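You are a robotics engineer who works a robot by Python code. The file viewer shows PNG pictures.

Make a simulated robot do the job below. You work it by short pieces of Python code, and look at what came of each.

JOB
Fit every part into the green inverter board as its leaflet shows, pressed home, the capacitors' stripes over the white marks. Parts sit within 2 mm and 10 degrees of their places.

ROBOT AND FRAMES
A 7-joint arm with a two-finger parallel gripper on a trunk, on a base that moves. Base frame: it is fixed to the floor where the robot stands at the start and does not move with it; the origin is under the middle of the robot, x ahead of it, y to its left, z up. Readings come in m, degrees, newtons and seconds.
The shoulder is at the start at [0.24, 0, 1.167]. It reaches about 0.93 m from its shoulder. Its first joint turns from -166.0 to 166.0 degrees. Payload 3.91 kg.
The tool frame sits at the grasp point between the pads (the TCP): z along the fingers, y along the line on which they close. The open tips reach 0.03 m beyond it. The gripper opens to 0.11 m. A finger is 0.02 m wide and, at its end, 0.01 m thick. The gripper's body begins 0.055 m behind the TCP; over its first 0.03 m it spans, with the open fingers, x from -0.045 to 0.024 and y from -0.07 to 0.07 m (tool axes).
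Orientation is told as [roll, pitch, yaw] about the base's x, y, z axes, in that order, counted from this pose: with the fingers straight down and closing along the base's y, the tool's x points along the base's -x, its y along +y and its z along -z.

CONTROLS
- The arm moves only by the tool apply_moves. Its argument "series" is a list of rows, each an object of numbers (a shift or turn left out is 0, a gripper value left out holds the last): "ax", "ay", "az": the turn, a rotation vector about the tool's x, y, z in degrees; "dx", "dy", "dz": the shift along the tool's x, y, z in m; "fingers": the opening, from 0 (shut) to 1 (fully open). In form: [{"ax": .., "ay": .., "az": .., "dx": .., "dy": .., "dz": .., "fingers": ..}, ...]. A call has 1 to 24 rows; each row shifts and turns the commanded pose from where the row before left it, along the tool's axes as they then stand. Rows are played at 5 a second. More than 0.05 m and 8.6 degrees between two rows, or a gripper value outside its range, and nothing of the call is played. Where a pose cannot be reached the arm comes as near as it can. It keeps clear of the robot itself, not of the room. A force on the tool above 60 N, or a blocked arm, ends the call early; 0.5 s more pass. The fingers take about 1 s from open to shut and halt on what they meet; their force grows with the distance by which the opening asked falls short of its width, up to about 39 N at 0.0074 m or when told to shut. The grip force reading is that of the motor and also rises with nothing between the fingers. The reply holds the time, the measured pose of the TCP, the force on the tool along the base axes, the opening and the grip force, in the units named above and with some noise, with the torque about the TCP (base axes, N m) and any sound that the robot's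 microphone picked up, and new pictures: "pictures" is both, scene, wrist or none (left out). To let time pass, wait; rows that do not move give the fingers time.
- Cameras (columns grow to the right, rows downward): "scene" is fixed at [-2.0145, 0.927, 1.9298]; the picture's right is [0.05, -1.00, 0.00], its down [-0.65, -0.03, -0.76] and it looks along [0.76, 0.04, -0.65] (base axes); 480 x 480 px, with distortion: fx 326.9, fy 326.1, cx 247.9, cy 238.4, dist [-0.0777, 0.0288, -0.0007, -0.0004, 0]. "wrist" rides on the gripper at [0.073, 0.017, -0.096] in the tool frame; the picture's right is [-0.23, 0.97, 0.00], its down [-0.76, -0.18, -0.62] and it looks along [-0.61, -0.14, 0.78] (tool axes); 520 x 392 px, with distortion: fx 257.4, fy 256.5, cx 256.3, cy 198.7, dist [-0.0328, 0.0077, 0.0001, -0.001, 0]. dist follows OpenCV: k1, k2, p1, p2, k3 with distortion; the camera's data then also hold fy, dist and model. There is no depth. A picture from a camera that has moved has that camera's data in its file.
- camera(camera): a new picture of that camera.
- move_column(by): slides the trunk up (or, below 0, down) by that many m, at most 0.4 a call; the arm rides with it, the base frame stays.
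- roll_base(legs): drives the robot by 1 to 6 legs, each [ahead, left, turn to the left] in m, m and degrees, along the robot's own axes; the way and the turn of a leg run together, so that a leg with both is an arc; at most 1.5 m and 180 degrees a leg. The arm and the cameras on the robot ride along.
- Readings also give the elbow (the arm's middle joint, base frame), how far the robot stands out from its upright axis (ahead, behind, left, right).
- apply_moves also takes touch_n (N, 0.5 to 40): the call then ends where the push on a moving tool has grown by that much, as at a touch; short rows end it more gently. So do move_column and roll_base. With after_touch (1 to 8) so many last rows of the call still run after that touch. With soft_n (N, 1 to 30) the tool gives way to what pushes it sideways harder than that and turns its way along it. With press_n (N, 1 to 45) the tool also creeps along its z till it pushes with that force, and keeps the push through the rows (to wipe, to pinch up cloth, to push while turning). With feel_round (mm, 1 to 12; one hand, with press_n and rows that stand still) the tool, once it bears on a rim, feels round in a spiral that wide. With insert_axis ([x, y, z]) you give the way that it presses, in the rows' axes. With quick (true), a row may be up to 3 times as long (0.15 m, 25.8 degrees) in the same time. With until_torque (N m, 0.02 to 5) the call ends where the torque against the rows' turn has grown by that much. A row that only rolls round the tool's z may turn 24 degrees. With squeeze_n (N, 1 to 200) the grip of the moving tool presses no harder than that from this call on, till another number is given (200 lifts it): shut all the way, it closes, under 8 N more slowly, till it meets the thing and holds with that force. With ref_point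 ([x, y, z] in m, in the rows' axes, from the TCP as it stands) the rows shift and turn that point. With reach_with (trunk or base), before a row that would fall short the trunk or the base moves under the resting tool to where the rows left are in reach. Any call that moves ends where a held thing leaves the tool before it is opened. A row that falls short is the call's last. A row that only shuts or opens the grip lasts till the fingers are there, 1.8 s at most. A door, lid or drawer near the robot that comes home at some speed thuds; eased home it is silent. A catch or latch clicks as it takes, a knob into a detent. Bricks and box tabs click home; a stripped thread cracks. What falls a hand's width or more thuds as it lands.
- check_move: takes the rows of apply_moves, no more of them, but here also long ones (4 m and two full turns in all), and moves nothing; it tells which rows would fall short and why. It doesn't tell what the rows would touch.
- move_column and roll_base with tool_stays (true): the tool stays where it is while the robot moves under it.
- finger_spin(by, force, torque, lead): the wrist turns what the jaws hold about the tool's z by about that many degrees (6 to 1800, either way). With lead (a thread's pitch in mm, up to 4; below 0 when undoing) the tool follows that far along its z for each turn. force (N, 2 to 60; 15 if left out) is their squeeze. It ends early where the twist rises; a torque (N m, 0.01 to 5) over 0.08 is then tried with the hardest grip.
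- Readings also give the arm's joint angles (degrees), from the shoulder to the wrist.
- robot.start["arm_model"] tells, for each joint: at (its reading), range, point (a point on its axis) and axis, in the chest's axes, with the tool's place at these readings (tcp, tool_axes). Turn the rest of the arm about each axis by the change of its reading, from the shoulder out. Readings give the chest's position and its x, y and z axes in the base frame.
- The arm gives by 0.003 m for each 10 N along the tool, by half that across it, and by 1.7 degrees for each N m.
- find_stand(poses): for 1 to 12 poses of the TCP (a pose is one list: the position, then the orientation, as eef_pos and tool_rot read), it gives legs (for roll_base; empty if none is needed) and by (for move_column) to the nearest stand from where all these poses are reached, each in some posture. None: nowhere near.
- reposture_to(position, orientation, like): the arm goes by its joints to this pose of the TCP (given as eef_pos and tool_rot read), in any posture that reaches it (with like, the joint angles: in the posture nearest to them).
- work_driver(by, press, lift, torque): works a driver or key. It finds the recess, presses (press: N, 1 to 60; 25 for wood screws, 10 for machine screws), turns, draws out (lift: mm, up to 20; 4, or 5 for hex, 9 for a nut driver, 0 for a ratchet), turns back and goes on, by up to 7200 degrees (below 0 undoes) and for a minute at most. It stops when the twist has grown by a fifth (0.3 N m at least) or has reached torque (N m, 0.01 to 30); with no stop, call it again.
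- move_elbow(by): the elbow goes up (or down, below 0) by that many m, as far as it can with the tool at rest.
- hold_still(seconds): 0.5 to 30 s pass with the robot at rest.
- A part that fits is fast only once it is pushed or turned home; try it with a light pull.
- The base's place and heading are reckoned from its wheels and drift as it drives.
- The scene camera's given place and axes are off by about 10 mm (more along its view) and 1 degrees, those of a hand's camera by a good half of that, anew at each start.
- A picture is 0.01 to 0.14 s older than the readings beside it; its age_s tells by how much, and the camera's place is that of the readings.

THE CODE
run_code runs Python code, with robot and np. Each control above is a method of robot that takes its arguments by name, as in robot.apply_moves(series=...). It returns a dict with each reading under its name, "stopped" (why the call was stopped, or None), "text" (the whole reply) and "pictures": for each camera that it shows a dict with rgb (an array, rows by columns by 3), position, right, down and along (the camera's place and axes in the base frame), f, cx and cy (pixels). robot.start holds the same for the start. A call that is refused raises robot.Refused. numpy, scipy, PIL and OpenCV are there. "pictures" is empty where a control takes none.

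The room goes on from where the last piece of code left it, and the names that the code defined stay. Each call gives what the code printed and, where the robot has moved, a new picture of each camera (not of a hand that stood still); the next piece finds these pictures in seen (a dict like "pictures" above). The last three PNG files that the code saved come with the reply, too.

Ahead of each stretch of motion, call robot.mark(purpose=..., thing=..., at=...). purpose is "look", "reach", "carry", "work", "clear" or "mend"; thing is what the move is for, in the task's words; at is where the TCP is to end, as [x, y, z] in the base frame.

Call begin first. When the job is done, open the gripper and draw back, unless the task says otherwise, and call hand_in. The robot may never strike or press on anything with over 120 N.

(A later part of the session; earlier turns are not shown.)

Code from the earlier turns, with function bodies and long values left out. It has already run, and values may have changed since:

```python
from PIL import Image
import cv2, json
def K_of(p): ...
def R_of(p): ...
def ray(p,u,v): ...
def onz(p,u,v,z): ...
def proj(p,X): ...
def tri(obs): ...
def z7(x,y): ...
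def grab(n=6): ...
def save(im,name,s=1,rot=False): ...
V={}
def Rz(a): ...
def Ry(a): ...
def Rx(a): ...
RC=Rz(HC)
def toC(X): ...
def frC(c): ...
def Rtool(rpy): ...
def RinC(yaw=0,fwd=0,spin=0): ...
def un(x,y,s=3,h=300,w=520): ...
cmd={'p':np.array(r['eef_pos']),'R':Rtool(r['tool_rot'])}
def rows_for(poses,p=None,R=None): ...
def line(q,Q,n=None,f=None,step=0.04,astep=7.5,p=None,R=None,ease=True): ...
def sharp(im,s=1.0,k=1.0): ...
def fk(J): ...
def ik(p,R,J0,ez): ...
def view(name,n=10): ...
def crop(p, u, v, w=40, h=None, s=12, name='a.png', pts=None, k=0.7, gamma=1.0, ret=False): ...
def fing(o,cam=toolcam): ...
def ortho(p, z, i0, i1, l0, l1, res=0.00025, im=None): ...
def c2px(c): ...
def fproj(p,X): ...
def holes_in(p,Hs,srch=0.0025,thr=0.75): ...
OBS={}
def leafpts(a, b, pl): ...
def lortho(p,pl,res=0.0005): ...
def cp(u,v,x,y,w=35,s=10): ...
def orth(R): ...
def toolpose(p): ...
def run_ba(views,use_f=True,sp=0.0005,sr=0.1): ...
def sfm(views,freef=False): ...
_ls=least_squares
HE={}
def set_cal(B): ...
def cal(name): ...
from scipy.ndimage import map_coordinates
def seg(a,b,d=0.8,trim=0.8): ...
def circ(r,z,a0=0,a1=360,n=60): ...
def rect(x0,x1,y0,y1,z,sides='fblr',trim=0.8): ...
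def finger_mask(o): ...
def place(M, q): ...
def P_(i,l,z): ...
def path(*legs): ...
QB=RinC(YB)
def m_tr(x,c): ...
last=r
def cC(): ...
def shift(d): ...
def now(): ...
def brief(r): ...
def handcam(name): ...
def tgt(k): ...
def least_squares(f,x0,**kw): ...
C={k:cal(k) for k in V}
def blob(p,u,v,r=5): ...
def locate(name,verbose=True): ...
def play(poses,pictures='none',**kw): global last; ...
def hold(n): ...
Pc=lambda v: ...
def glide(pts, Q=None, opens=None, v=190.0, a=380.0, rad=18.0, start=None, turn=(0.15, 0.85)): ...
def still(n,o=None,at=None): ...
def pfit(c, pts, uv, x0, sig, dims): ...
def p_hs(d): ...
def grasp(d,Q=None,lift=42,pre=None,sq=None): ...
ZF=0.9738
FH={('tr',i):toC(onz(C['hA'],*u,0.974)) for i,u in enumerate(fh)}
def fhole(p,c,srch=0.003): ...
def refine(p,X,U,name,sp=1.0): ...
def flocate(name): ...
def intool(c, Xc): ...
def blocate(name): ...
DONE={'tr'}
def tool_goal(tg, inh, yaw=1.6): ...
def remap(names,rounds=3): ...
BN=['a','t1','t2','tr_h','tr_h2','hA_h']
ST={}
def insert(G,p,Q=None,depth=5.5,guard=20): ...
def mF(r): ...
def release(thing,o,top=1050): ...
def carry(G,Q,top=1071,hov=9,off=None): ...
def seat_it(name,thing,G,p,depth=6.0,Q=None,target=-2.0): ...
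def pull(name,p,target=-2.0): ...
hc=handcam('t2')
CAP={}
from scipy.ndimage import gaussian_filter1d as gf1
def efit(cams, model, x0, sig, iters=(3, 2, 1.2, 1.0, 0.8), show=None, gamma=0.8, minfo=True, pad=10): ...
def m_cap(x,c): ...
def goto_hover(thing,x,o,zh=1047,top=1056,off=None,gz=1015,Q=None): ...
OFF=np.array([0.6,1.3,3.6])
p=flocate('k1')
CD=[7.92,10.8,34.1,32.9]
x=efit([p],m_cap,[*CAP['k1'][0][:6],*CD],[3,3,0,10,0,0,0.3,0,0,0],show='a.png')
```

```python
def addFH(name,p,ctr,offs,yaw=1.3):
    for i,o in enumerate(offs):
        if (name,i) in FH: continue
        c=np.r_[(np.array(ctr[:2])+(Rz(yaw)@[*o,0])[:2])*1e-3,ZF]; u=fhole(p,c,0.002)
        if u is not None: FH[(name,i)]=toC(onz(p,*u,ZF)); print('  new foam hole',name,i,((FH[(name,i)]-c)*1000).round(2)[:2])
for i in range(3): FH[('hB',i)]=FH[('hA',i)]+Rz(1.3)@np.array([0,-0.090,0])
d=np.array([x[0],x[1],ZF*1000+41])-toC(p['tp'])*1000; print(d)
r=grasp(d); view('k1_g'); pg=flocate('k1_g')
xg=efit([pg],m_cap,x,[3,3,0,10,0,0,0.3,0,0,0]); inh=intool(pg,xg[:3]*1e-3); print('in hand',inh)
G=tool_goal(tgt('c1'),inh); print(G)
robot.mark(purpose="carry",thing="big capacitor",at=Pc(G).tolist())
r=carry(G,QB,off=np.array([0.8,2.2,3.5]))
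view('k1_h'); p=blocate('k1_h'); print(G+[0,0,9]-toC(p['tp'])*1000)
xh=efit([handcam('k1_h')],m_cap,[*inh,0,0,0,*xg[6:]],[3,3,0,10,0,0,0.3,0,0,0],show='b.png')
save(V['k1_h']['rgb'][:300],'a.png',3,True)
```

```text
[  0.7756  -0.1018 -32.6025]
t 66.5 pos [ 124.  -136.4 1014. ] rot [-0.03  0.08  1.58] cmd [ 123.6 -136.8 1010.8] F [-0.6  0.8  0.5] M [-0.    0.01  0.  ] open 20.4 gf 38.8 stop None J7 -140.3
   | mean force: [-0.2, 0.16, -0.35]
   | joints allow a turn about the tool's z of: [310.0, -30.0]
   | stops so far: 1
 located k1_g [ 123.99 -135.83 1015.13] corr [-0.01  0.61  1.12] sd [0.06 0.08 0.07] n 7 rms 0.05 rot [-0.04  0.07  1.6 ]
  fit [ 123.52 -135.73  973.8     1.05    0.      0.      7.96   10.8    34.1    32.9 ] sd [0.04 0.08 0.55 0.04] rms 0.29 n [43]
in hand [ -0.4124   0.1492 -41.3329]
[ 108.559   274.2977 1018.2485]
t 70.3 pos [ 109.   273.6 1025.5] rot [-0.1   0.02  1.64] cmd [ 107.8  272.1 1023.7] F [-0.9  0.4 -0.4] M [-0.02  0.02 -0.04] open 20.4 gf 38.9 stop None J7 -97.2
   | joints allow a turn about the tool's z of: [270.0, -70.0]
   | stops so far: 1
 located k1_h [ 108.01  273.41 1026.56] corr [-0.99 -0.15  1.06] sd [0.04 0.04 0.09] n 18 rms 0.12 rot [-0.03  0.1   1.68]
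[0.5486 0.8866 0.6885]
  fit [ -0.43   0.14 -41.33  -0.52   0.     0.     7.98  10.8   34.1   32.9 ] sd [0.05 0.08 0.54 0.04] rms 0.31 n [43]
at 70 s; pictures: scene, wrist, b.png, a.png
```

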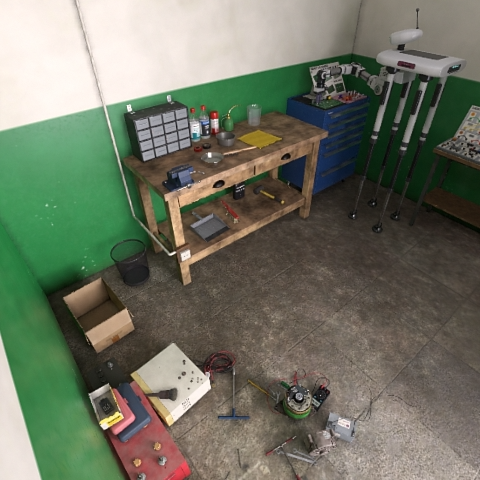

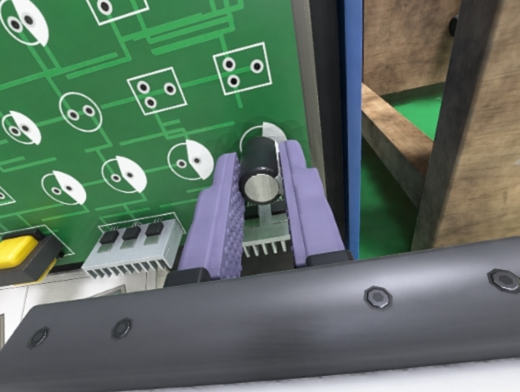

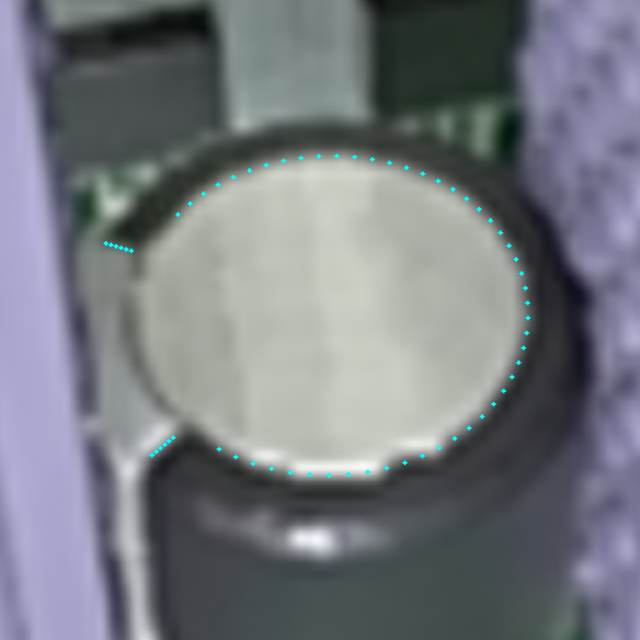

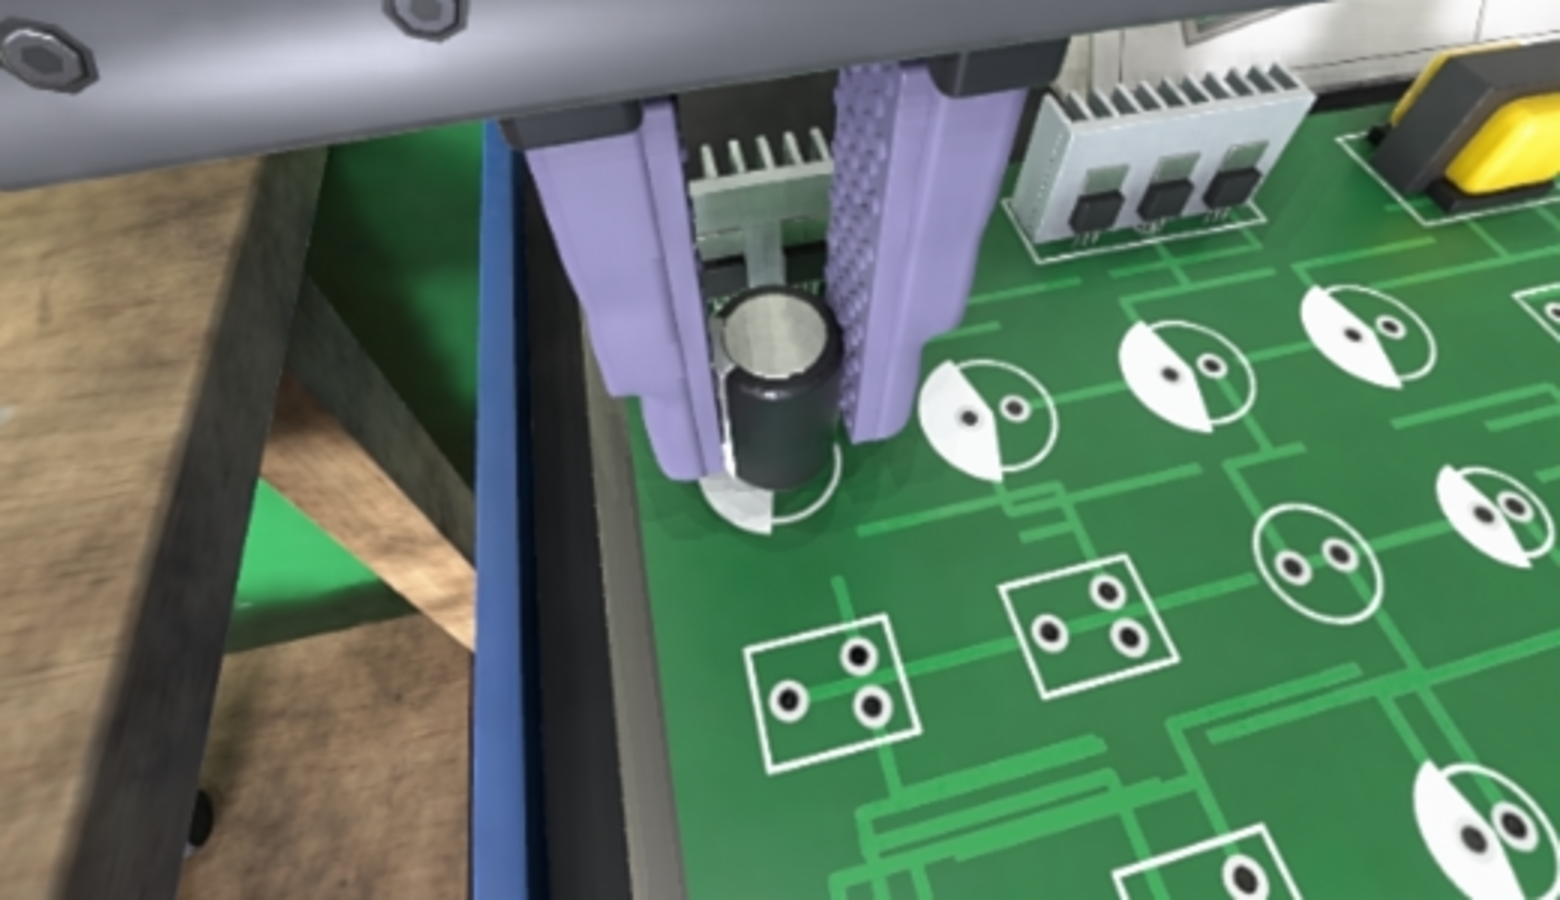

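```python
BN.append('k1_h'); remap(BN); p=blocate('k1_h')
G=tool_goal(tgt('c1'),xh[:3])
ok,p=seat_it('k1','big capacitor',G,p); print(ok)
crop(p,262,160,60,60,s=8,name='a.png',gamma=0.8)
```

```text
located k1_h [ 107.98  273.49 1026.54] corr [-1.01 -0.07  1.04] sd [0.04 0.04 0.08] n 18 rms 0.07 rot [-0.06  0.08  1.68]
t 72.2 pos [ 108.8  275.3 1018.4] rot [ 0.06 -0.04  1.61] cmd [ 108.3  272.9 1009.5] F [-1.5  0.3 11.9] M [-0.04  0.04  0.  ] open 20.4 gf 38.6 stop None J7 -97.2
   | mean force: [-1.61, -1.48, 12.44]
   | joints allow a turn about the tool's z of: [270.0, -70.0]
   | heard: snap
   | stops so far: 1
 located k1_p [ 108.33  274.84 1018.4 ] corr [-0.46 -0.42 -0.02] sd [0.04 0.03 0.08] n 16 rms 0.08 rot [0.09 0.03 1.72]
 to goal [ 0.24 -0.53 -0.16]
t 73.1 pos [ 108.5  275.8 1019.3] rot [0.03 0.03 1.61] cmd [ 107.9  272.9 1016. ] F [-0.   0.4 -0.5] M [ 0.04 -0.03  0.  ] open 20.4 gf 39.0 stop None J7 -97.1
   | mean force: [-0.31, -0.15, 0.69]
   | joints allow a turn about the tool's z of: [270.0, -70.0]
   | stops so far: 1
 located k1_q [ 108.32  274.92 1018.6 ] corr [-0.19 -0.85 -0.65] sd [0.04 0.03 0.08] n 17 rms 0.07 rot [0.06 0.09 1.71]
 PULL force [-0.3  0.1  0.7] rose by 0.19
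True
at 73 s; pictures: scene, wrist, a.png
```

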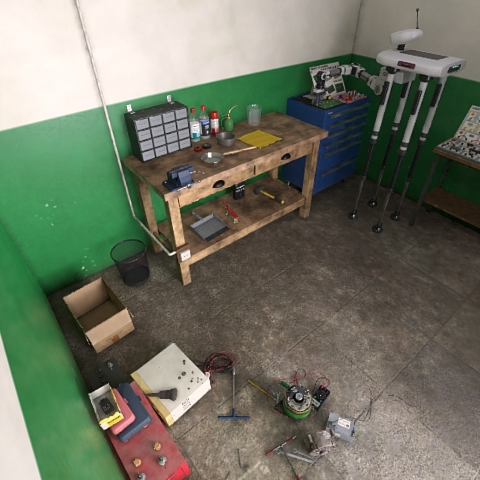

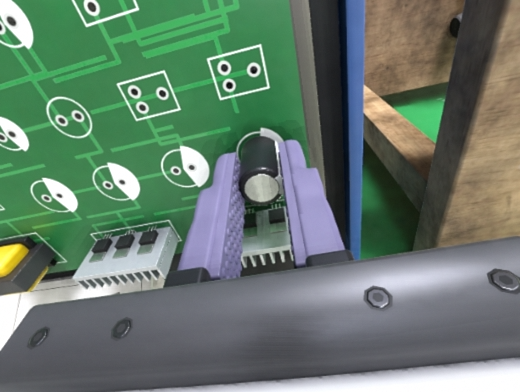

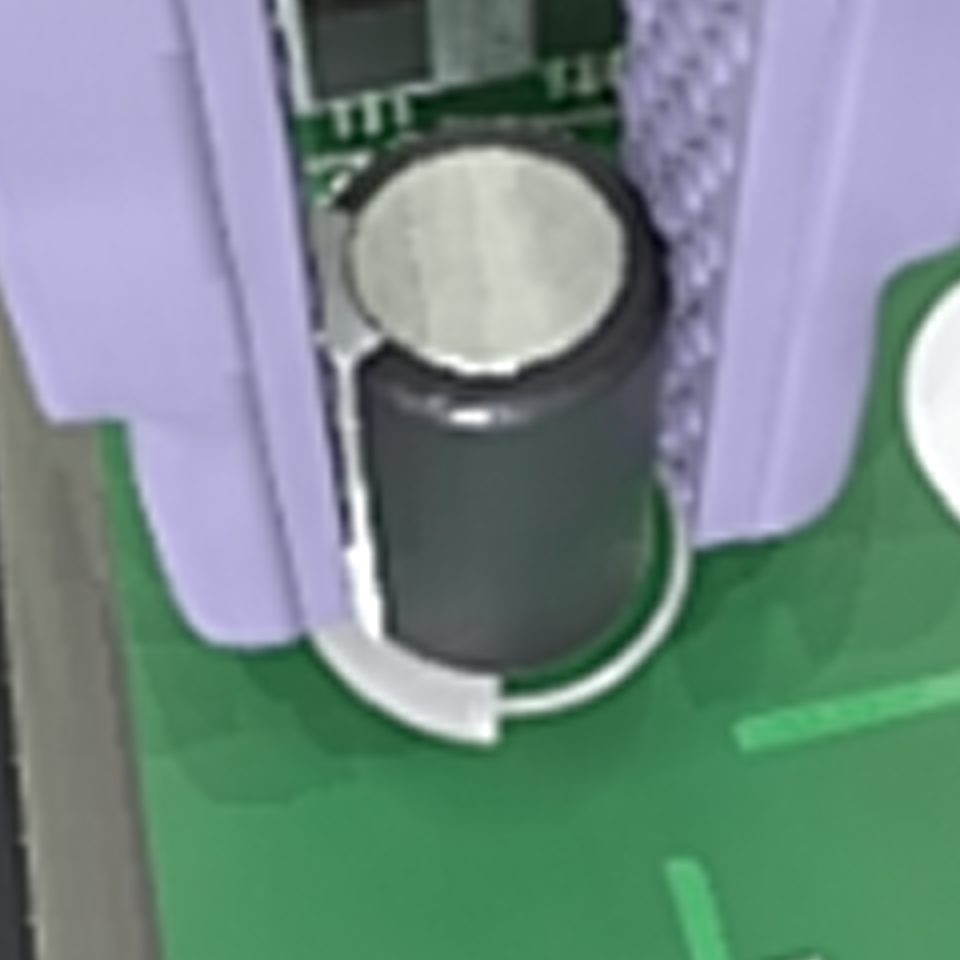

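```python
def tug(name,z0,maxn=3):
    for i in range(maxn):
        F=0.5*(mF(last)+np.array(last['force'])@RC)
        if F[2]<-1.3 or 'pop' in last['text']: break
        q=shift([0,0,np.clip((F[2]+2.2)/3.0,0.5,1.0)]); r=play(path((q,cmd['R'],1,None),(q,cmd['R'],2,None))); brief(r)
    view(name); p2=blocate(name); F=0.5*(mF(last)+np.array(last['force'])@RC); rose=toC(p2['tp'])[2]*1000-z0
    print(' PULL force',F.round(1),'rose by',round(rose,2)); return (F[2]<-1.3 and rose<0.7 and 'pop' not in last['text']),p2
def pull(name,p,target=-2.0):
    F=mF(last); z0=toC(p['tp'])[2]*1000; c=cC()
    lat=np.clip(F[:2]/5.0,-1,1)
    q=Pc(c+[lat[0],lat[1],(F[2]-target)/3.0+2.0]); Q=cmd['R']
    r=play(path((q,Q,2,None),(q,Q,2,None))); brief(r)
    return tug(name,z0)
def seat_it(name,thing,G,p,depth=6.0,Q=None,target=-2.0):
    robot.mark(purpose="work",thing=thing+": press it home in the board",at=Pc(G).tolist())
    r=insert(G,p,Q=Q,depth=depth)
    view(name+'_p'); p=blocate(name+'_p'); e=G-toC(p['tp'])*1000; print(' to goal',e.round(2))
    if 'snap' in r['text'] and 'pop' not in r['text'] and not r['stopped'] and abs(e[2])<1.6:
        return pull(name+'_q',p,target)
    print(' NOT SEATED'); return False,p
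ok,p=tug('k1_q',1018.4); print(ok)
```

```text
t 73.8 pos [ 108.5  275.8 1019.3] rot [0.01 0.07 1.62] cmd [ 107.9  272.9 1016.7] F [-0.8 -0.3 -3.4] M [0.01 0.02 0.  ] open 20.4 gf 38.9 stop None J7 -97.1
   | mean force: [-0.37, -0.03, -3.47]
   | joints allow a turn about the tool's z of: [270.0, -70.0]
   | stops so far: 1
 located k1_q [ 108.34  274.94 1018.62] corr [-0.18 -0.89 -0.7 ] sd [0.04 0.03 0.08] n 17 rms 0.07 rot [0.03 0.12 1.72]
 PULL force [-0.6 -0.1 -3.4] rose by 0.22
True
at 74 s; pictures: scene, wrist
```

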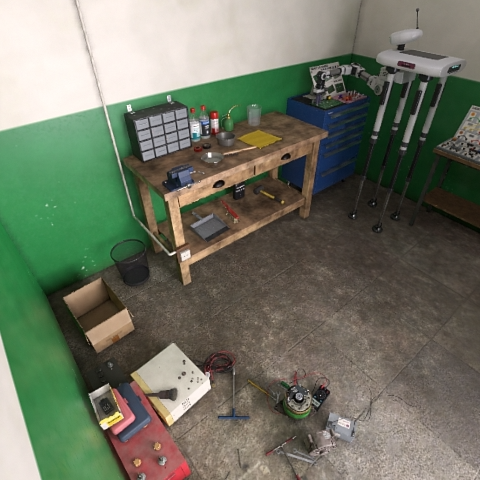

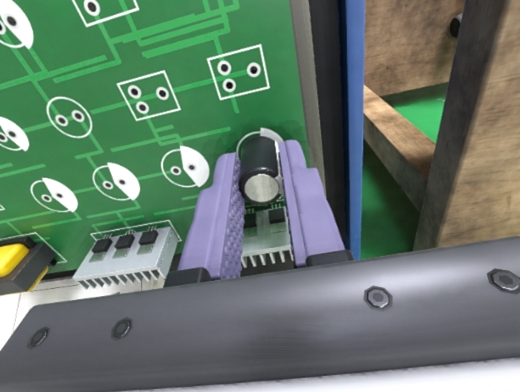

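```python
OFFB=np.array([0.6,1.6,3.0]); OFFF=np.array([0.0,1.2,3.8])
def cycle(name,thing,key,x0,model,sig,prev,o_rel,o_app,grip,width,zh=1047,top=1056,ctop=1071,pin=(0,0,0),tg=None,holes=None):
    release(prev,o_rel)
    goto_hover(thing,x0,o_app,zh=zh,top=top,off=OFFF,gz=ZF*1000+grip)
    view(name); p=flocate(name); shots=[]
    x=efit([p],model,x0,sig,show=True); shots+=HE['show']
    def out(): Image.fromarray(np.hstack([cv2.resize(s,(480,480)) for s in shots])).save('a.png')
    if np.linalg.norm(x[:2]-np.array(x0[:2]))>2.0 or abs(x[3]-1.3)>4: out(); print('CHECK part'); return False
    d=np.array([x[0],x[1],ZF*1000+grip])-toC(p['tp'])*1000; print(' grasp move',d.round(2))
    r=grasp(d); view(name+'_g'); pg=flocate(name+'_g')
    xg=efit([pg],model,x,sig); inh=intool(pg,xg[:3]*1e-3); print(' in hand',inh.round(2))
    if abs(r['opening']*1000-width)>1.5: out(); print('CHECK grip'); return False
    T=tgt(key) if tg is None else tg()
    G=tool_goal(T,inh+pin)
    robot.mark(purpose="carry",thing=thing,at=Pc(G).tolist())
    r=carry(G,QB,top=ctop,off=OFFB)
    view(name+'_h'); p=blocate(name+'_h')
    xh=efit([handcam(name+'_h')],model,[*inh,0,0,0,*xg[6:]],sig,show=True); shots+=HE['show']; ST['xh']=xh
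    if len(OBS[name+'_h'])>=3: BN.append(name+'_h'); remap(BN); p=blocate(name+'_h')
    T=tgt(key) if tg is None else tg()
    G=tool_goal(T,xh[:3]+pin); ST['G']=G; e=G-toC(p['tp'])*1000; print(' error at hover',e.round(2))
    if np.linalg.norm(xh[:2]-inh[:2])>0.7 or abs(xh[3])>3 or np.linalg.norm(e[:2])>3 or e[2]>-6: out(); print('CHECK hover'); return False
    ok,p=seat_it(name,thing,G,p)
    shots.append(crop(p,262,160,60,60,s=4,gamma=0.8,ret=True)); out()
    if ok:
        DONE.add(key)
    print('RESULT',name,ok); return ok
DONE.add('c1')
def foam_pair(name,x,h):
    for i,s in enumerate((1,-1)): FH[(name,i)]=np.r_[(np.array(x[:2])+(Rz(1.3)@[0,s*h,0])[:2])*1e-3,ZF]
SIGC=[3,3,0,10,0,0,0.3,0,0,0]
cycle('k2','big capacitor','c2',[*CAP['k2'][0][:6],*CD],m_cap,SIGC,'big capacitor',28,34,41,20.4)
addFH('k1',C['k2'],CAP['k1'][0],[(0,5),(0,-5)])
```

```text
t 74.7 pos [ 108.7  275.8 1019.4] rot [0.02 0.07 1.62] cmd [ 107.9  272.9 1015.5] F [ 0.5 -0.2 -0.4] M [-0.03  0.01 -0.03] open 28.3 gf 0.1 stop None J7 -97.1
   | joints allow a turn about the tool's z of: [270.0, -70.0]
   | stops so far: 1
t 78.3 pos [ 125.9 -184.2 1048.7] rot [0.05 0.07 1.69] cmd [ 124.7 -186.6 1043.2] F [-0.1  0.1 -0.3] M [0.02 0.01 0.  ] open 34.2 gf 0.1 stop None J7 -148.1
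   | joints allow a turn about the tool's z of: [220.0, -20.0]
   | stops so far: 1
 located k2 [ 126.52 -184.28 1048.56] corr [ 0.67 -0.07 -0.14] sd [0.07 0.09 0.07] n 8 rms 0.07 rot [0.03 0.07 1.72]
  fit [ 124.5  -185.47  973.8     1.53    0.      0.      7.98   10.8    34.1    32.9 ] sd [0.05 0.06 0.5  0.04] rms 0.25 n [62]
 grasp move [ -2.02  -1.18 -33.76]
t 80.1 pos [ 122.8 -185.5 1015.5] rot [-0.02  0.17  1.7 ] cmd [ 122.6 -187.8 1009.4] F [-0.2  0.2  0.2] M [-0.01  0.01  0.01] open 20.4 gf 39.0 stop None J7 -147.7
   | mean force: [-0.17, 0.07, -0.14]
   | joints allow a turn about the tool's z of: [310.0, -20.0]
   | stops so far: 1
 located k2_g [ 123.46 -185.33 1014.77] corr [ 0.62  0.21 -0.72] sd [0.06 0.07 0.06] n 8 rms 0.09 rot [-0.02  0.17  1.65]
  fit [ 124.72 -185.17  973.8     1.05    0.      0.      8.     10.8    34.1    32.9 ] sd [0.05 0.07 0.56 0.04] rms 0.29 n [43]
 in hand [  1.4    0.14 -40.96]
t 83.9 pos [ 109.6  229.2 1028.8] rot [-0.04  0.08  1.58] cmd [ 107.2  226.6 1023.9] F [-0.4 -0.6 -0.7] M [-0.01 -0.04 -0.03] open 20.4 gf 38.9 stop None J7 -99.2
   | joints allow a turn about the tool's z of: [280.0, -70.0]
   | stops so far: 1
 located k2_h [ 108.84  229.4  1028.42] corr [-0.74  0.18 -0.4 ] sd [0.04 0.03 0.06] n 21 rms 0.1 rot [-0.01  0.15  1.67]
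  fit [  1.28   0.13 -40.96  -0.3    0.     0.     8.03  10.8   34.1   32.9 ] sd [0.05 0.07 0.54 0.04] rms 0.25 n [44]
 located k2_h [ 108.82  229.42 1028.42] corr [-0.76  0.21 -0.4 ] sd [0.04 0.03 0.06] n 21 rms 0.06 rot [-0.01  0.12  1.66]
 error at hover [ -0.93  -1.21 -10.54]
t 85.8 pos [ 108.   228.6 1018.4] rot [ 0.01 -0.07  1.68] cmd [ 106.3  225.4 1007.3] F [-0.8  1.1 12.5] M [-0.04  0.05 -0.04] open 20.4 gf 38.4 stop None J7 -99.1
   | mean force: [-0.83, 0.88, 13.95]
   | joints allow a turn about the tool's z of: [270.0, -70.0]
   | heard: snap
   | stops so far: 1
 located k2_p [ 107.63  227.6  1017.9 ] corr [-0.35 -0.96 -0.48] sd [0.03 0.03 0.06] n 19 rms 0.07 rot [0.07 0.01 1.7 ]
 to goal [ 0.26  0.6  -0.03]
t 86.7 pos [ 108.5  228.7 1017.4] rot [-0.06  0.05  1.67] cmd [ 106.3  225.6 1014.7] F [ 0.5 -0.5 -3.2] M [ 0.02 -0.01 -0.01] open 20.4 gf 38.7 stop None J7 -99.0
   | mean force: [0.22, -0.08, -1.4]
   | joints allow a turn about the tool's z of: [270.0, -70.0]
   | stops so far: 1
 located k2_q [ 107.71  227.68 1017.94] corr [-0.77 -1.06  0.59] sd [0.03 0.03 0.06] n 18 rms 0.07 rot [-0.03  0.11  1.68]
 PULL force [ 0.3 -0.3 -2.3] rose by 0.03
RESULT k2 True
  new foam hole k1 0 [-0.   -0.13]
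  new foam hole k1 1 [-0.01 -0.14]
at 87 s; pictures: scene, wrist, a.png
```

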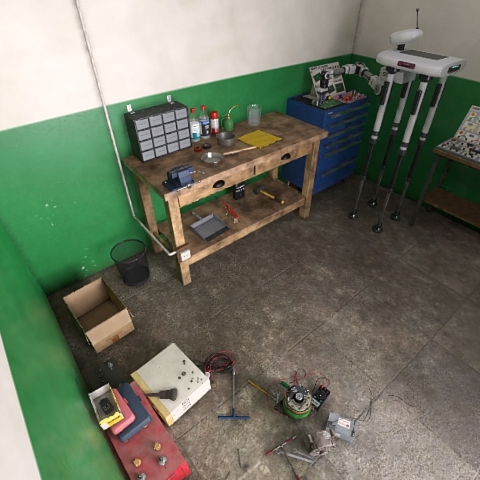

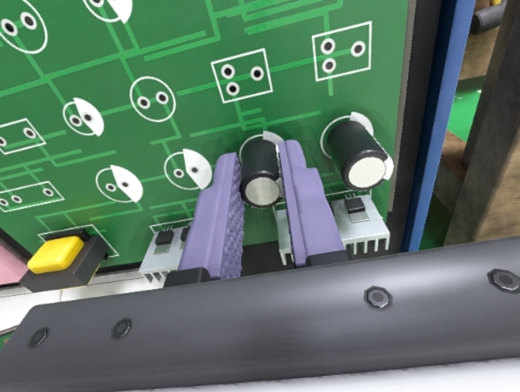

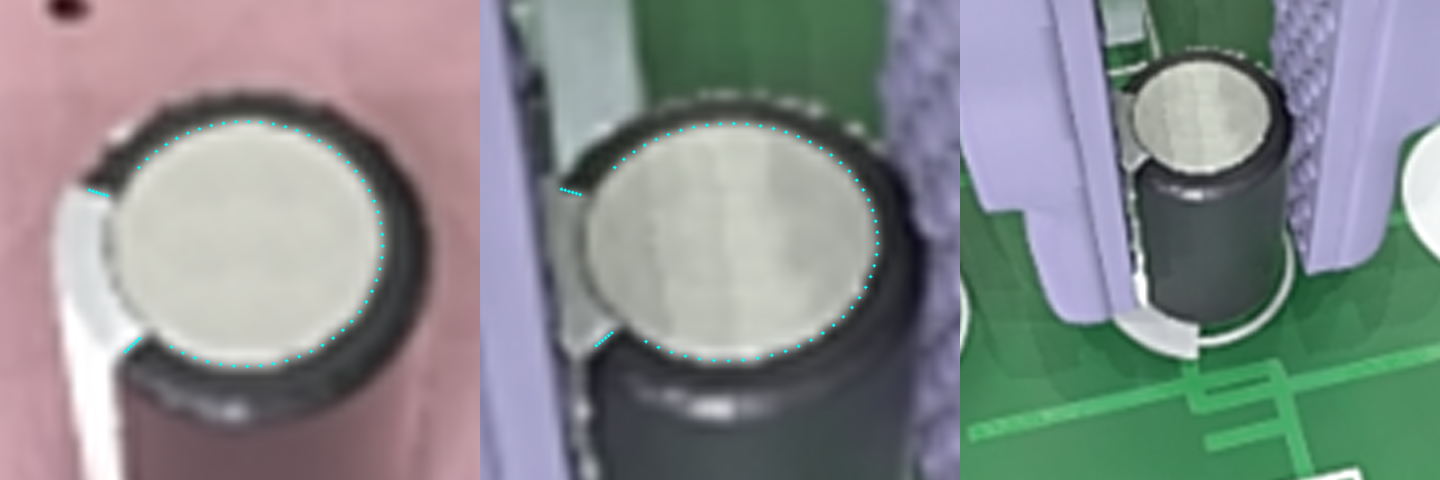

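```python
OFFB=np.array([1.0,2.1,3.6]); OFFF=np.array([0.7,1.8,4.6])
cycle('k3','big capacitor','c3',[*CAP['k3'][0][:6],*CD],m_cap,SIGC,'big capacitor',28,34,41,20.4)
addFH('k2',C['k3'],CAP['k2'][0],[(0,5),(0,-5)])
```

```text
t 87.5 pos [ 108.5  228.8 1017.4] rot [-0.05  0.06  1.67] cmd [ 106.3  225.6 1013.5] F [-0.1  0.8 -0.4] M [ 0.02 -0.01  0.01] open 28.4 gf 0.0 stop None J7 -99.0
   | joints allow a turn about the tool's z of: [270.0, -70.0]
   | stops so far: 1
t 91.5 pos [ 126.1 -236.5 1045.2] rot [-0.    0.07  1.65] cmd [ 125.  -237.3 1042.4] F [-0.5 -0.5 -0.2] M [-0.01  0.02 -0.02] open 34.4 gf 0.1 stop None J7 -156.1
   | joints allow a turn about the tool's z of: [220.0, -10.0]
   | stops so far: 1
 located k3 [ 126.63 -237.18 1046.34] corr [ 0.52 -0.66  1.12] sd [0.09 0.08 0.13] n 6 rms 0.06 rot [-0.01  0.07  1.62]
  fit [ 125.6  -235.57  973.8     1.19    0.      0.      7.98   10.8    34.1    32.9 ] sd [0.05 0.06 0.5  0.04] rms 0.24 n [62]
 grasp move [ -1.02   1.62 -31.54]
t 93.4 pos [ 124.9 -233.6 1014.4] rot [0.01 0.08 1.66] cmd [ 124.  -235.7 1010.9] F [ 0.  -0.7  0.2] M [-0.03 -0.    0.01] open 20.4 gf 38.6 stop None J7 -155.3
   | mean force: [-0.15, -0.05, -0.15]
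   | joints allow a turn about the tool's z of: [300.0, -10.0]
   | stops so far: 1
 located k3_g [ 125.92 -234.38 1014.66] corr [ 0.99 -0.8   0.27] sd [0.08 0.07 0.11] n 5 rms 0.13 rot [0.02 0.09 1.65]
  fit [ 125.72 -234.18  973.8     1.07    0.      0.      8.01   10.8    34.1    32.9 ] sd [0.04 0.08 0.55 0.04] rms 0.24 n [42]
 in hand [ -0.13   0.19 -40.86]
t 97.1 pos [ 110.8  183.4 1026.2] rot [ 0.02 -0.07  1.64] cmd [ 109.4  180.1 1023.2] F [-0.2  0.3  0. ] M [ 0.01  0.01 -0.02] open 20.4 gf 39.3 stop None J7 -102.4
   | joints allow a turn about the tool's z of: [280.0, -70.0]
   | stops so far: 1
 located k3_h [ 110.78  182.05 1026.17] corr [ 0.   -1.31 -0.02] sd [0.03 0.03 0.04] n 21 rms 0.09 rot [-0.01 -0.01  1.61]
  fit [ -0.17   0.11 -40.86  -0.07   0.     0.     8.02  10.8   34.1   32.9 ] sd [0.04 0.08 0.56 0.04] rms 0.23 n [42]
 located k3_h [ 110.75  182.05 1026.19] corr [-0.02 -1.31  0.  ] sd [0.03 0.03 0.04] n 21 rms 0.04 rot [-0.   -0.03  1.61]
 error at hover [-0.32  0.17 -8.41]
t 99.1 pos [ 110.6  183.3 1017.3] rot [ 0.15 -0.26  1.52] cmd [ 109.1  180.2 1008.8] F [ 0.9 -1.1 13.1] M [ 0.03  0.02 -0.01] open 20.4 gf 39.1 stop None J7 -102.1
   | mean force: [0.71, -0.79, 13.24]
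   | joints allow a turn about the tool's z of: [280.0, -70.0]
   | heard: snap
   | stops so far: 1
 located k3_p [ 110.13  182.65 1017.61] corr [-0.49 -0.61  0.33] sd [0.03 0.03 0.04] n 19 rms 0.06 rot [ 0.17 -0.23  1.6 ]
 to goal [ 0.29 -0.43  0.17]
t 100.0 pos [ 111.6  182.9 1017.5] rot [-0.1   0.05  1.63] cmd [ 109.1  180.  1015.8] F [-0.3 -0.3 -4.5] M [0.04 0.02 0.03] open 20.4 gf 38.8 stop None J7 -102.1
   | mean force: [0.29, 0.09, -3.85]
   | joints allow a turn about the tool's z of: [280.0, -70.0]
   | stops so far: 1
 located k3_q [ 110.36  182.81 1017.64] corr [-1.2  -0.1   0.18] sd [0.03 0.03 0.04] n 19 rms 0.06 rot [-0.04  0.08  1.63]
 PULL force [ 0.  -0.2 -4.2] rose by 0.03
RESULT k3 True
  new foam hole k2 0 [-0.18 -0.08]
  new foam hole k2 1 [-0.12 -0.14]
at 100 s; pictures: scene, wrist, a.png
```

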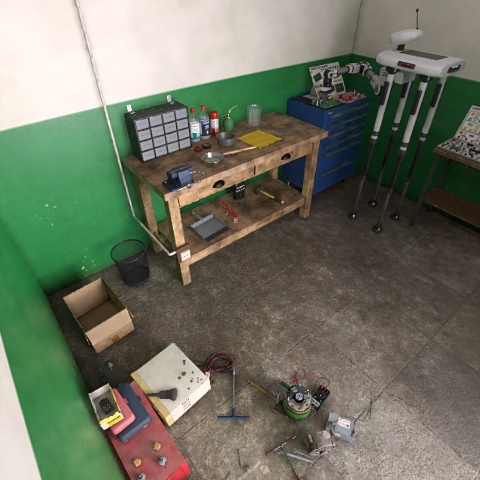

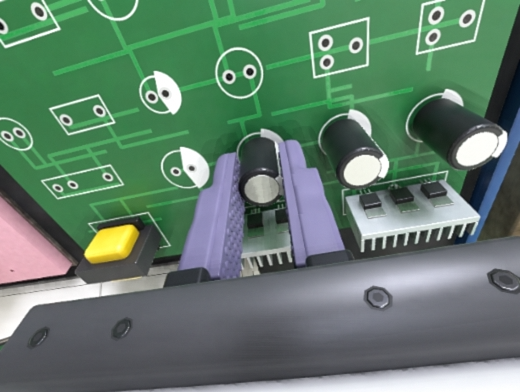

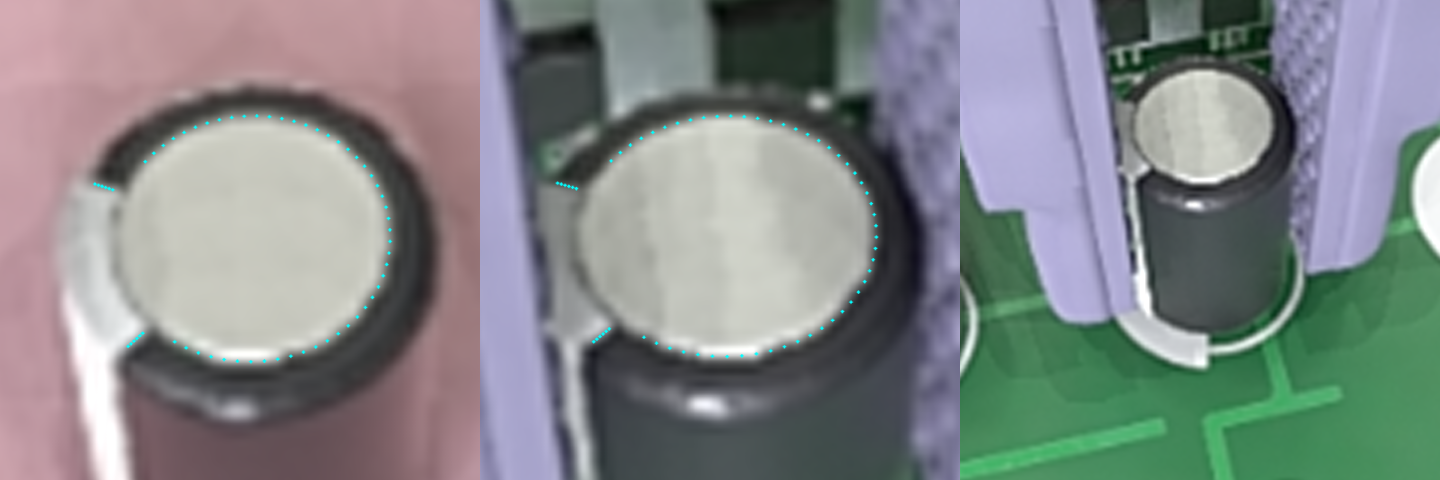

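```python
def pull(name,p,target=-2.0):
    F=mF(last); z0=toC(p['tp'])[2]*1000; c=cC()
    lat=np.clip(F[:2]/5.0,-1,1)
    q=Pc(c+[lat[0],lat[1],(F[2]-target)/3.0+1.75]); Q=cmd['R']
    r=play(path((q,Q,2,None),(q,Q,2,None))); brief(r)
    return tug(name,z0)
OFFB=np.array([1.1,2.0,3.3]); OFFF=np.array([1.0,1.0,4.3])
cycle('k4','big capacitor','c4',[*CAP['k4'][0][:6],*CD],m_cap,SIGC,'big capacitor',28,34,41,20.4)
addFH('k3',C['k4'],CAP['k3'][0],[(0,5),(0,-5)])
g1=crop(C['k1'],398,112,62,35,s=11,name='b.png',gamma=0.7)
g2=crop(flocate('tr_g0'),252,68,72,40,s=10,name='c.png',gamma=0.7)
```

```text
t 100.8 pos [ 111.6  183.  1017.7] rot [-0.1   0.05  1.63] cmd [ 109.1  180.  1014.6] F [-0.2 -0.4  0.6] M [ 0.04  0.   -0.01] open 28.5 gf 0.0 stop None J7 -102.2
   | joints allow a turn about the tool's z of: [280.0, -70.0]
   | stops so far: 1
t 104.5 pos [ 126.8 -284.9 1045.2] rot [0.05 0.01 1.63] cmd [ 125.8 -286.3 1042.7] F [-0.2 -0.4  1.1] M [-0.01  0.01  0.01] open 34.7 gf 0.0 stop None J7 -163.6
   | joints allow a turn about the tool's z of: [220.0, -10.0]
   | stops so far: 1
 located k4 [ 127.04 -285.82 1046.21] corr [ 0.22 -0.88  1.03] sd [0.09 0.08 0.11] n 8 rms 0.12 rot [0.04 0.01 1.59]
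  fit [ 126.84 -285.6   973.8     1.34    0.      0.      7.99   10.8    34.1    32.9 ] sd [0.05 0.06 0.5  0.04] rms 0.26 n [62]
 grasp move [ -0.2    0.22 -31.41]
t 106.4 pos [ 127.9 -284.  1014.8] rot [-0.11  0.02  1.61] cmd [ 125.7 -286.1 1011.3] F [ 0.2 -2.   0.2] M [-0.07  0.01  0.01] open 20.2 gf 39.5 stop None J7 -163.0
   | mean force: [0.53, -0.49, -0.05]
   | joints allow a turn about the tool's z of: [300.0, -10.0]
   | stops so far: 1
 located k4_g [ 126.96 -284.53 1014.93] corr [-0.97 -0.58  0.12] sd [0.09 0.08 0.11] n 6 rms 0.13 rot [-0.12  0.03  1.58]
  fit [ 126.76 -284.46  973.8     0.86    0.      0.      7.98   10.8    34.1    32.9 ] sd [0.04 0.08 0.54 0.04] rms 0.29 n [43]
 in hand [ -0.18   0.17 -41.13]
t 110.2 pos [ 112.   135.7 1026.6] rot [-0.08  0.    1.65] cmd [ 110.4  134.1 1023.7] F [ 0.4 -0.2  0.1] M [ 0.02 -0.02  0.01] open 20.2 gf 39.0 stop None J7 -106.3
   | joints allow a turn about the tool's z of: [280.0, -60.0]
   | stops so far: 1
 located k4_h [ 112.23  135.66 1025.67] corr [ 0.22 -0.02 -0.95] sd [0.03 0.04 0.04] n 16 rms 0.07 rot [-0.09  0.04  1.61]
  fit [ -0.11   0.09 -41.13   0.28   0.     0.     7.96  10.8   34.1   32.9 ] sd [0.05 0.08 0.58 0.04] rms 0.28 n [42]
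 located k4_h [ 112.21  135.65 1025.69] corr [ 0.21 -0.03 -0.93] sd [0.03 0.04 0.04] n 16 rms 0.04 rot [-0.09  0.02  1.61]
 error at hover [-0.77  0.56 -7.64]
t 112.2 pos [ 110.8  136.8 1018.8] rot [ 0.13 -0.41  1.61] cmd [ 109.6  134.7 1010.1] F [ 2.7  0.3 12.5] M [ 0.   -0.06  0.03] open 20.2 gf 38.8 stop None J7 -105.8
   | mean force: [1.73, 1.99, 12.42]
   | joints allow a turn about the tool's z of: [280.0, -60.0]
   | heard: snap
   | stops so far: 1
 located k4_p [ 111.15  136.87 1017.88] corr [ 0.35  0.1  -0.91] sd [0.03 0.03 0.04] n 15 rms 0.06 rot [ 0.12 -0.38  1.62]
 to goal [ 0.29 -0.66  0.16]
t 113.1 pos [ 110.8  137.3 1018.5] rot [0.01 0.02 1.62] cmd [ 110.2  134.8 1016.7] F [-0.3  0.1 -2.9] M [-0.01 -0.   -0.02] open 20.2 gf 38.8 stop None J7 -105.9
   | mean force: [0.53, -0.56, -2.62]
   | joints allow a turn about the tool's z of: [280.0, -60.0]
   | stops so far: 1
 located k4_q [ 111.48  136.98 1017.86] corr [ 0.72 -0.33 -0.61] sd [0.03 0.03 0.04] n 15 rms 0.07 rot [-0.02  0.04  1.62]
 PULL force [-0.1 -0.3 -2.8] rose by -0.02
RESULT k4 True
  new foam hole k3 0 [0.02 0.07]
  new foam hole k3 1 [0.04 0.03]
 no foam holes tr_g0
at 113 s; pictures: scene, wrist, a.png, b.png, c.png
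```

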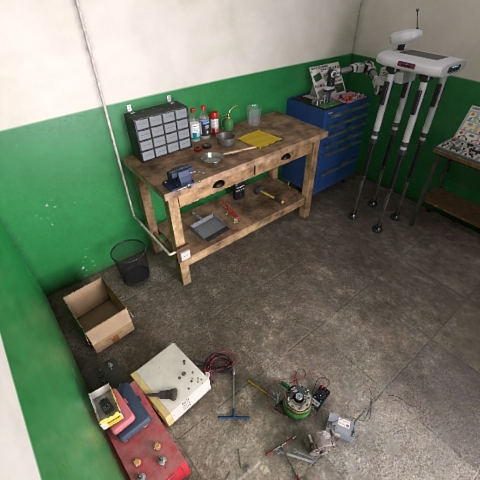

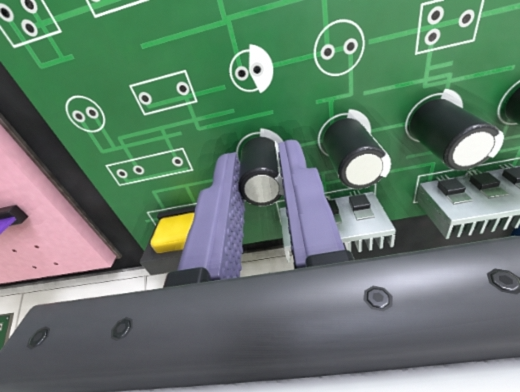

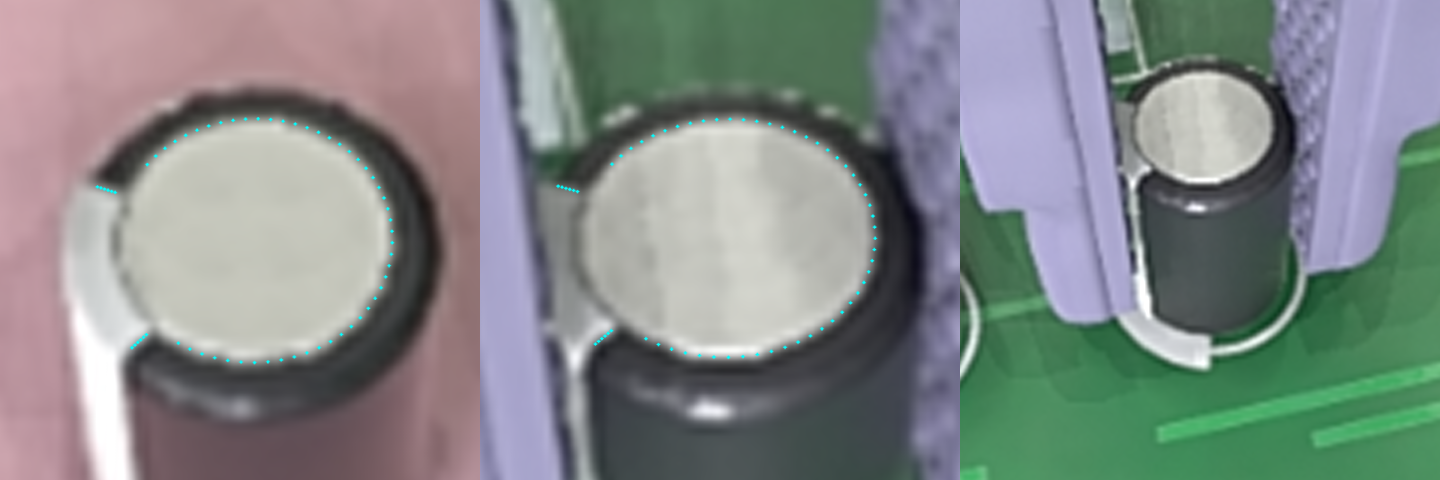

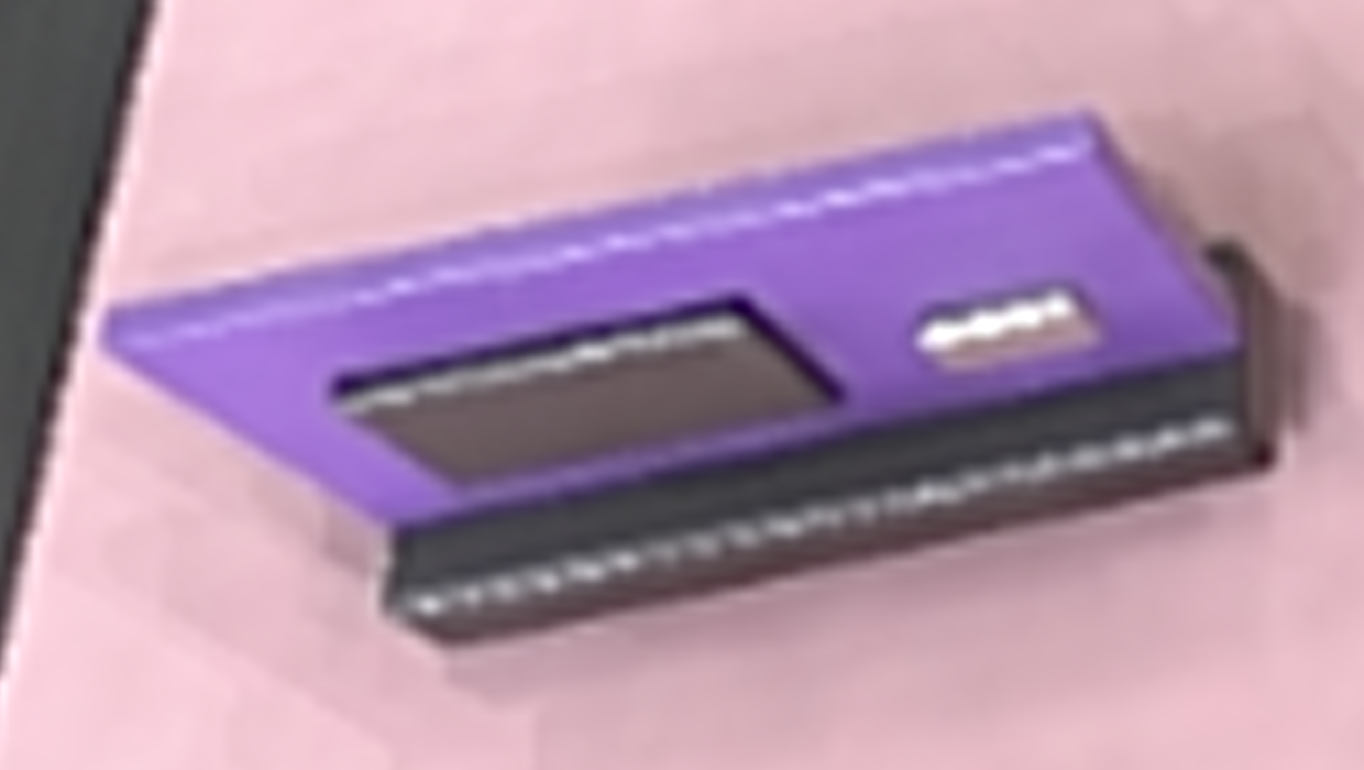

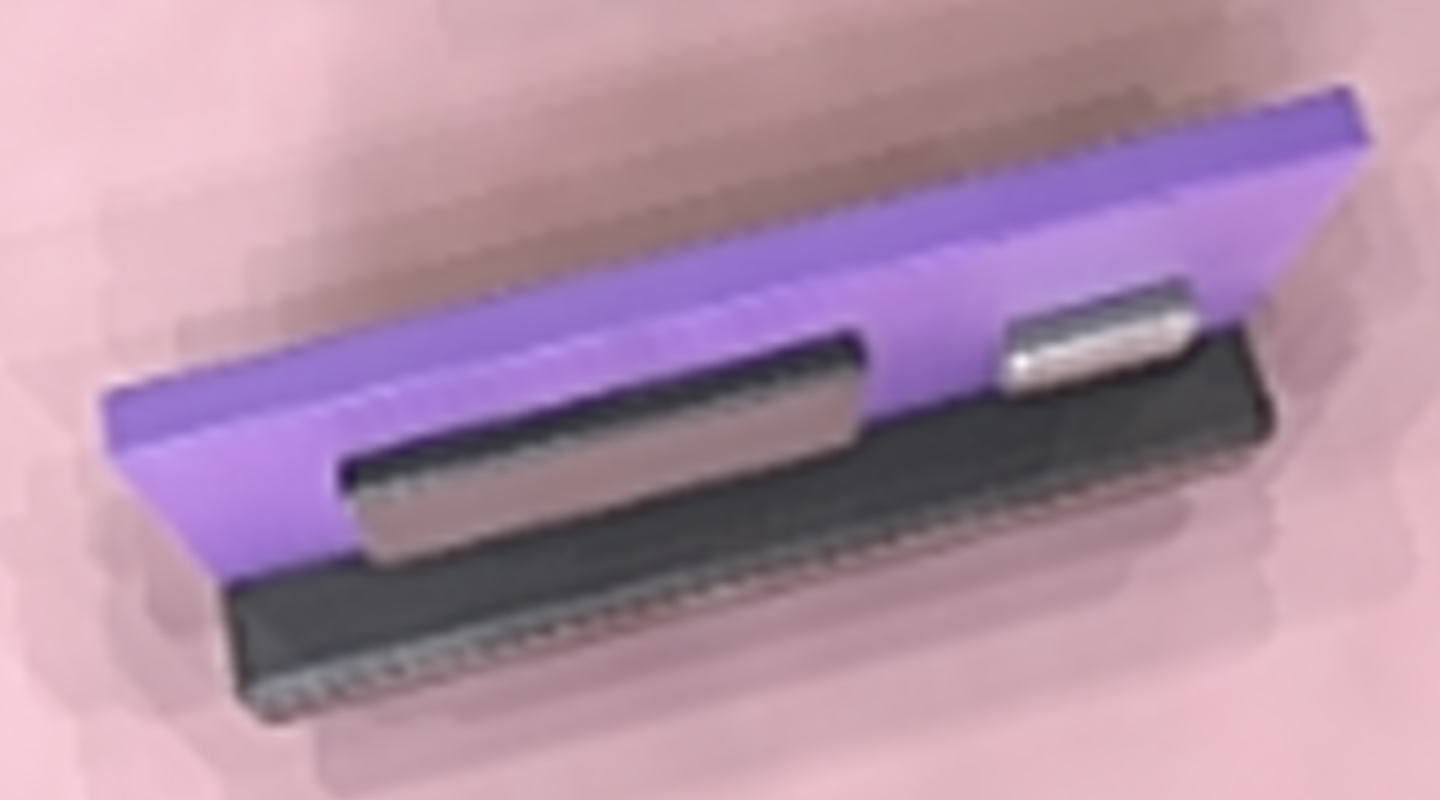

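```python
def sc_seg(a,b,n):
    a=np.array(a,float);b=np.array(b,float);t=np.linspace(0.08,0.92,n)[:,None];return np.c_[a+(b-a)*t,np.repeat(((b-a)/np.linalg.norm(b-a))[None],n,0)]
def m_mod(x,c):
    Ln,t,h,bw,bh,xo=x[6:12]; y=Ln/2
    cl=(toC(c['position'])*1000-x[:3])
    L=[sc_seg((xo+t/2,-y,h),(xo+t/2,y,h),40),sc_seg((xo-t/2,-y,bh),(xo-t/2,y*0.1,bh),0+12),sc_seg((-bw/2,-y,0),(-bw/2,y,0),40),
       sc_seg((xo-t/2,y,h),(xo+t/2,y,h),3),sc_seg((xo-t/2,-y,h),(xo+t/2,-y,h),3)]
    ys=c.get('side',0)
    L.append(sc_seg((xo+(t/2 if ys>0 else -t/2),y,bh+4),(xo+(t/2 if ys>0 else -t/2),y,h),14))
    L.append(sc_seg((xo+(t/2 if ys<0 else -t/2),-y,bh+4),(xo+(t/2 if ys<0 else -t/2),-y,h),14))
    if ys<=0: L.append(sc_seg((-bw/2,y,bh),(xo-t/2,y,bh),5))
    if ys>=0: L.append(sc_seg((-bw/2,-y,bh),(xo-t/2,-y,bh),5))
    if ys>0: L.append(sc_seg((-bw/2,y,0),(bw/2,y,0),8))
    if ys<0: L.append(sc_seg((-bw/2,-y,0),(bw/2,-y,0),8))
    return place(np.vstack(L),x[:6])
for nm,a,b in [('TBL',(103,310),(100,392)),('TBR',(1092,112),(1352,85)),('jL',(392,528),(222,585)),('jR',(1240,345),(1243,322)),('bL',(445,648),(268,725)),('bR',(1275,465),(1240,455))]:
    X,e=tri([(C['k1'],*g1(*a)),(C['tr_g0'],*g2(*b))]); print(nm,np.round(toC(X)*1000,1),e)
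flocate('tr_up'); flocate('tr_h')
C['k1']['side']=-1; C['k1_g']['side']=-1; C['tr_up']['side']=0
xm=efit([C['k1'],C['k1_g'],C['tr_up']],m_mod,[121.5,-58.5,ZF*1000,1.3,0,0,46,2.4,27,12,5,0],[3,3,0,5,0,0,2,1,4,3,3,1],show='a.png',iters=(4,3,2,1.2,0.8))
```

```text
TBL [ 122.9  -33.7 1006.3] [array([-0.3,  0.4]), array([ 0.3, -0.7])]
TBR [ 124.1  -79.8 1005.6] [array([-0. ,  0.1]), array([ 0. , -0.1])]
jL [120.9 -33.9 979.2] [array([-0.1,  0.1]), array([ 0.1, -0.2])]
jR [122.1 -79.7 979. ] [array([ 0.1, -0.2]), array([-0. ,  0.3])]
bL [116.2 -34.5 972.8] [array([-0.1,  0.2]), array([ 0.1, -0.3])]
bR [118.  -79.6 971.1] [array([ 0. , -0.1]), array([-0. ,  0.1])]
 located tr_up [ 166.66  -65.75 1044.83] corr [-0.77 -0.27  0.45] sd [0.23 0.08 0.6 ] n 2 rms 0.06 rot [0.02 0.02 1.55]
 located tr_h [ 152.01   75.37 1028.48] corr [-1.11  0.29  0.83] sd [0.27 0.48 0.46] n 4 rms 0.23 rot [-0.06  0.    1.62]
  fit [122.3  -57.94 973.8    1.48   0.     0.    48.55   1.12  22.99  12.1   -2.09   0.12] sd [0.8  0.05 0.08 0.11 0.09 0.14 1.61 0.2  0.8 ] rms 0.98 n [119, 114, 136]
at 113 s; pictures: a.png
```

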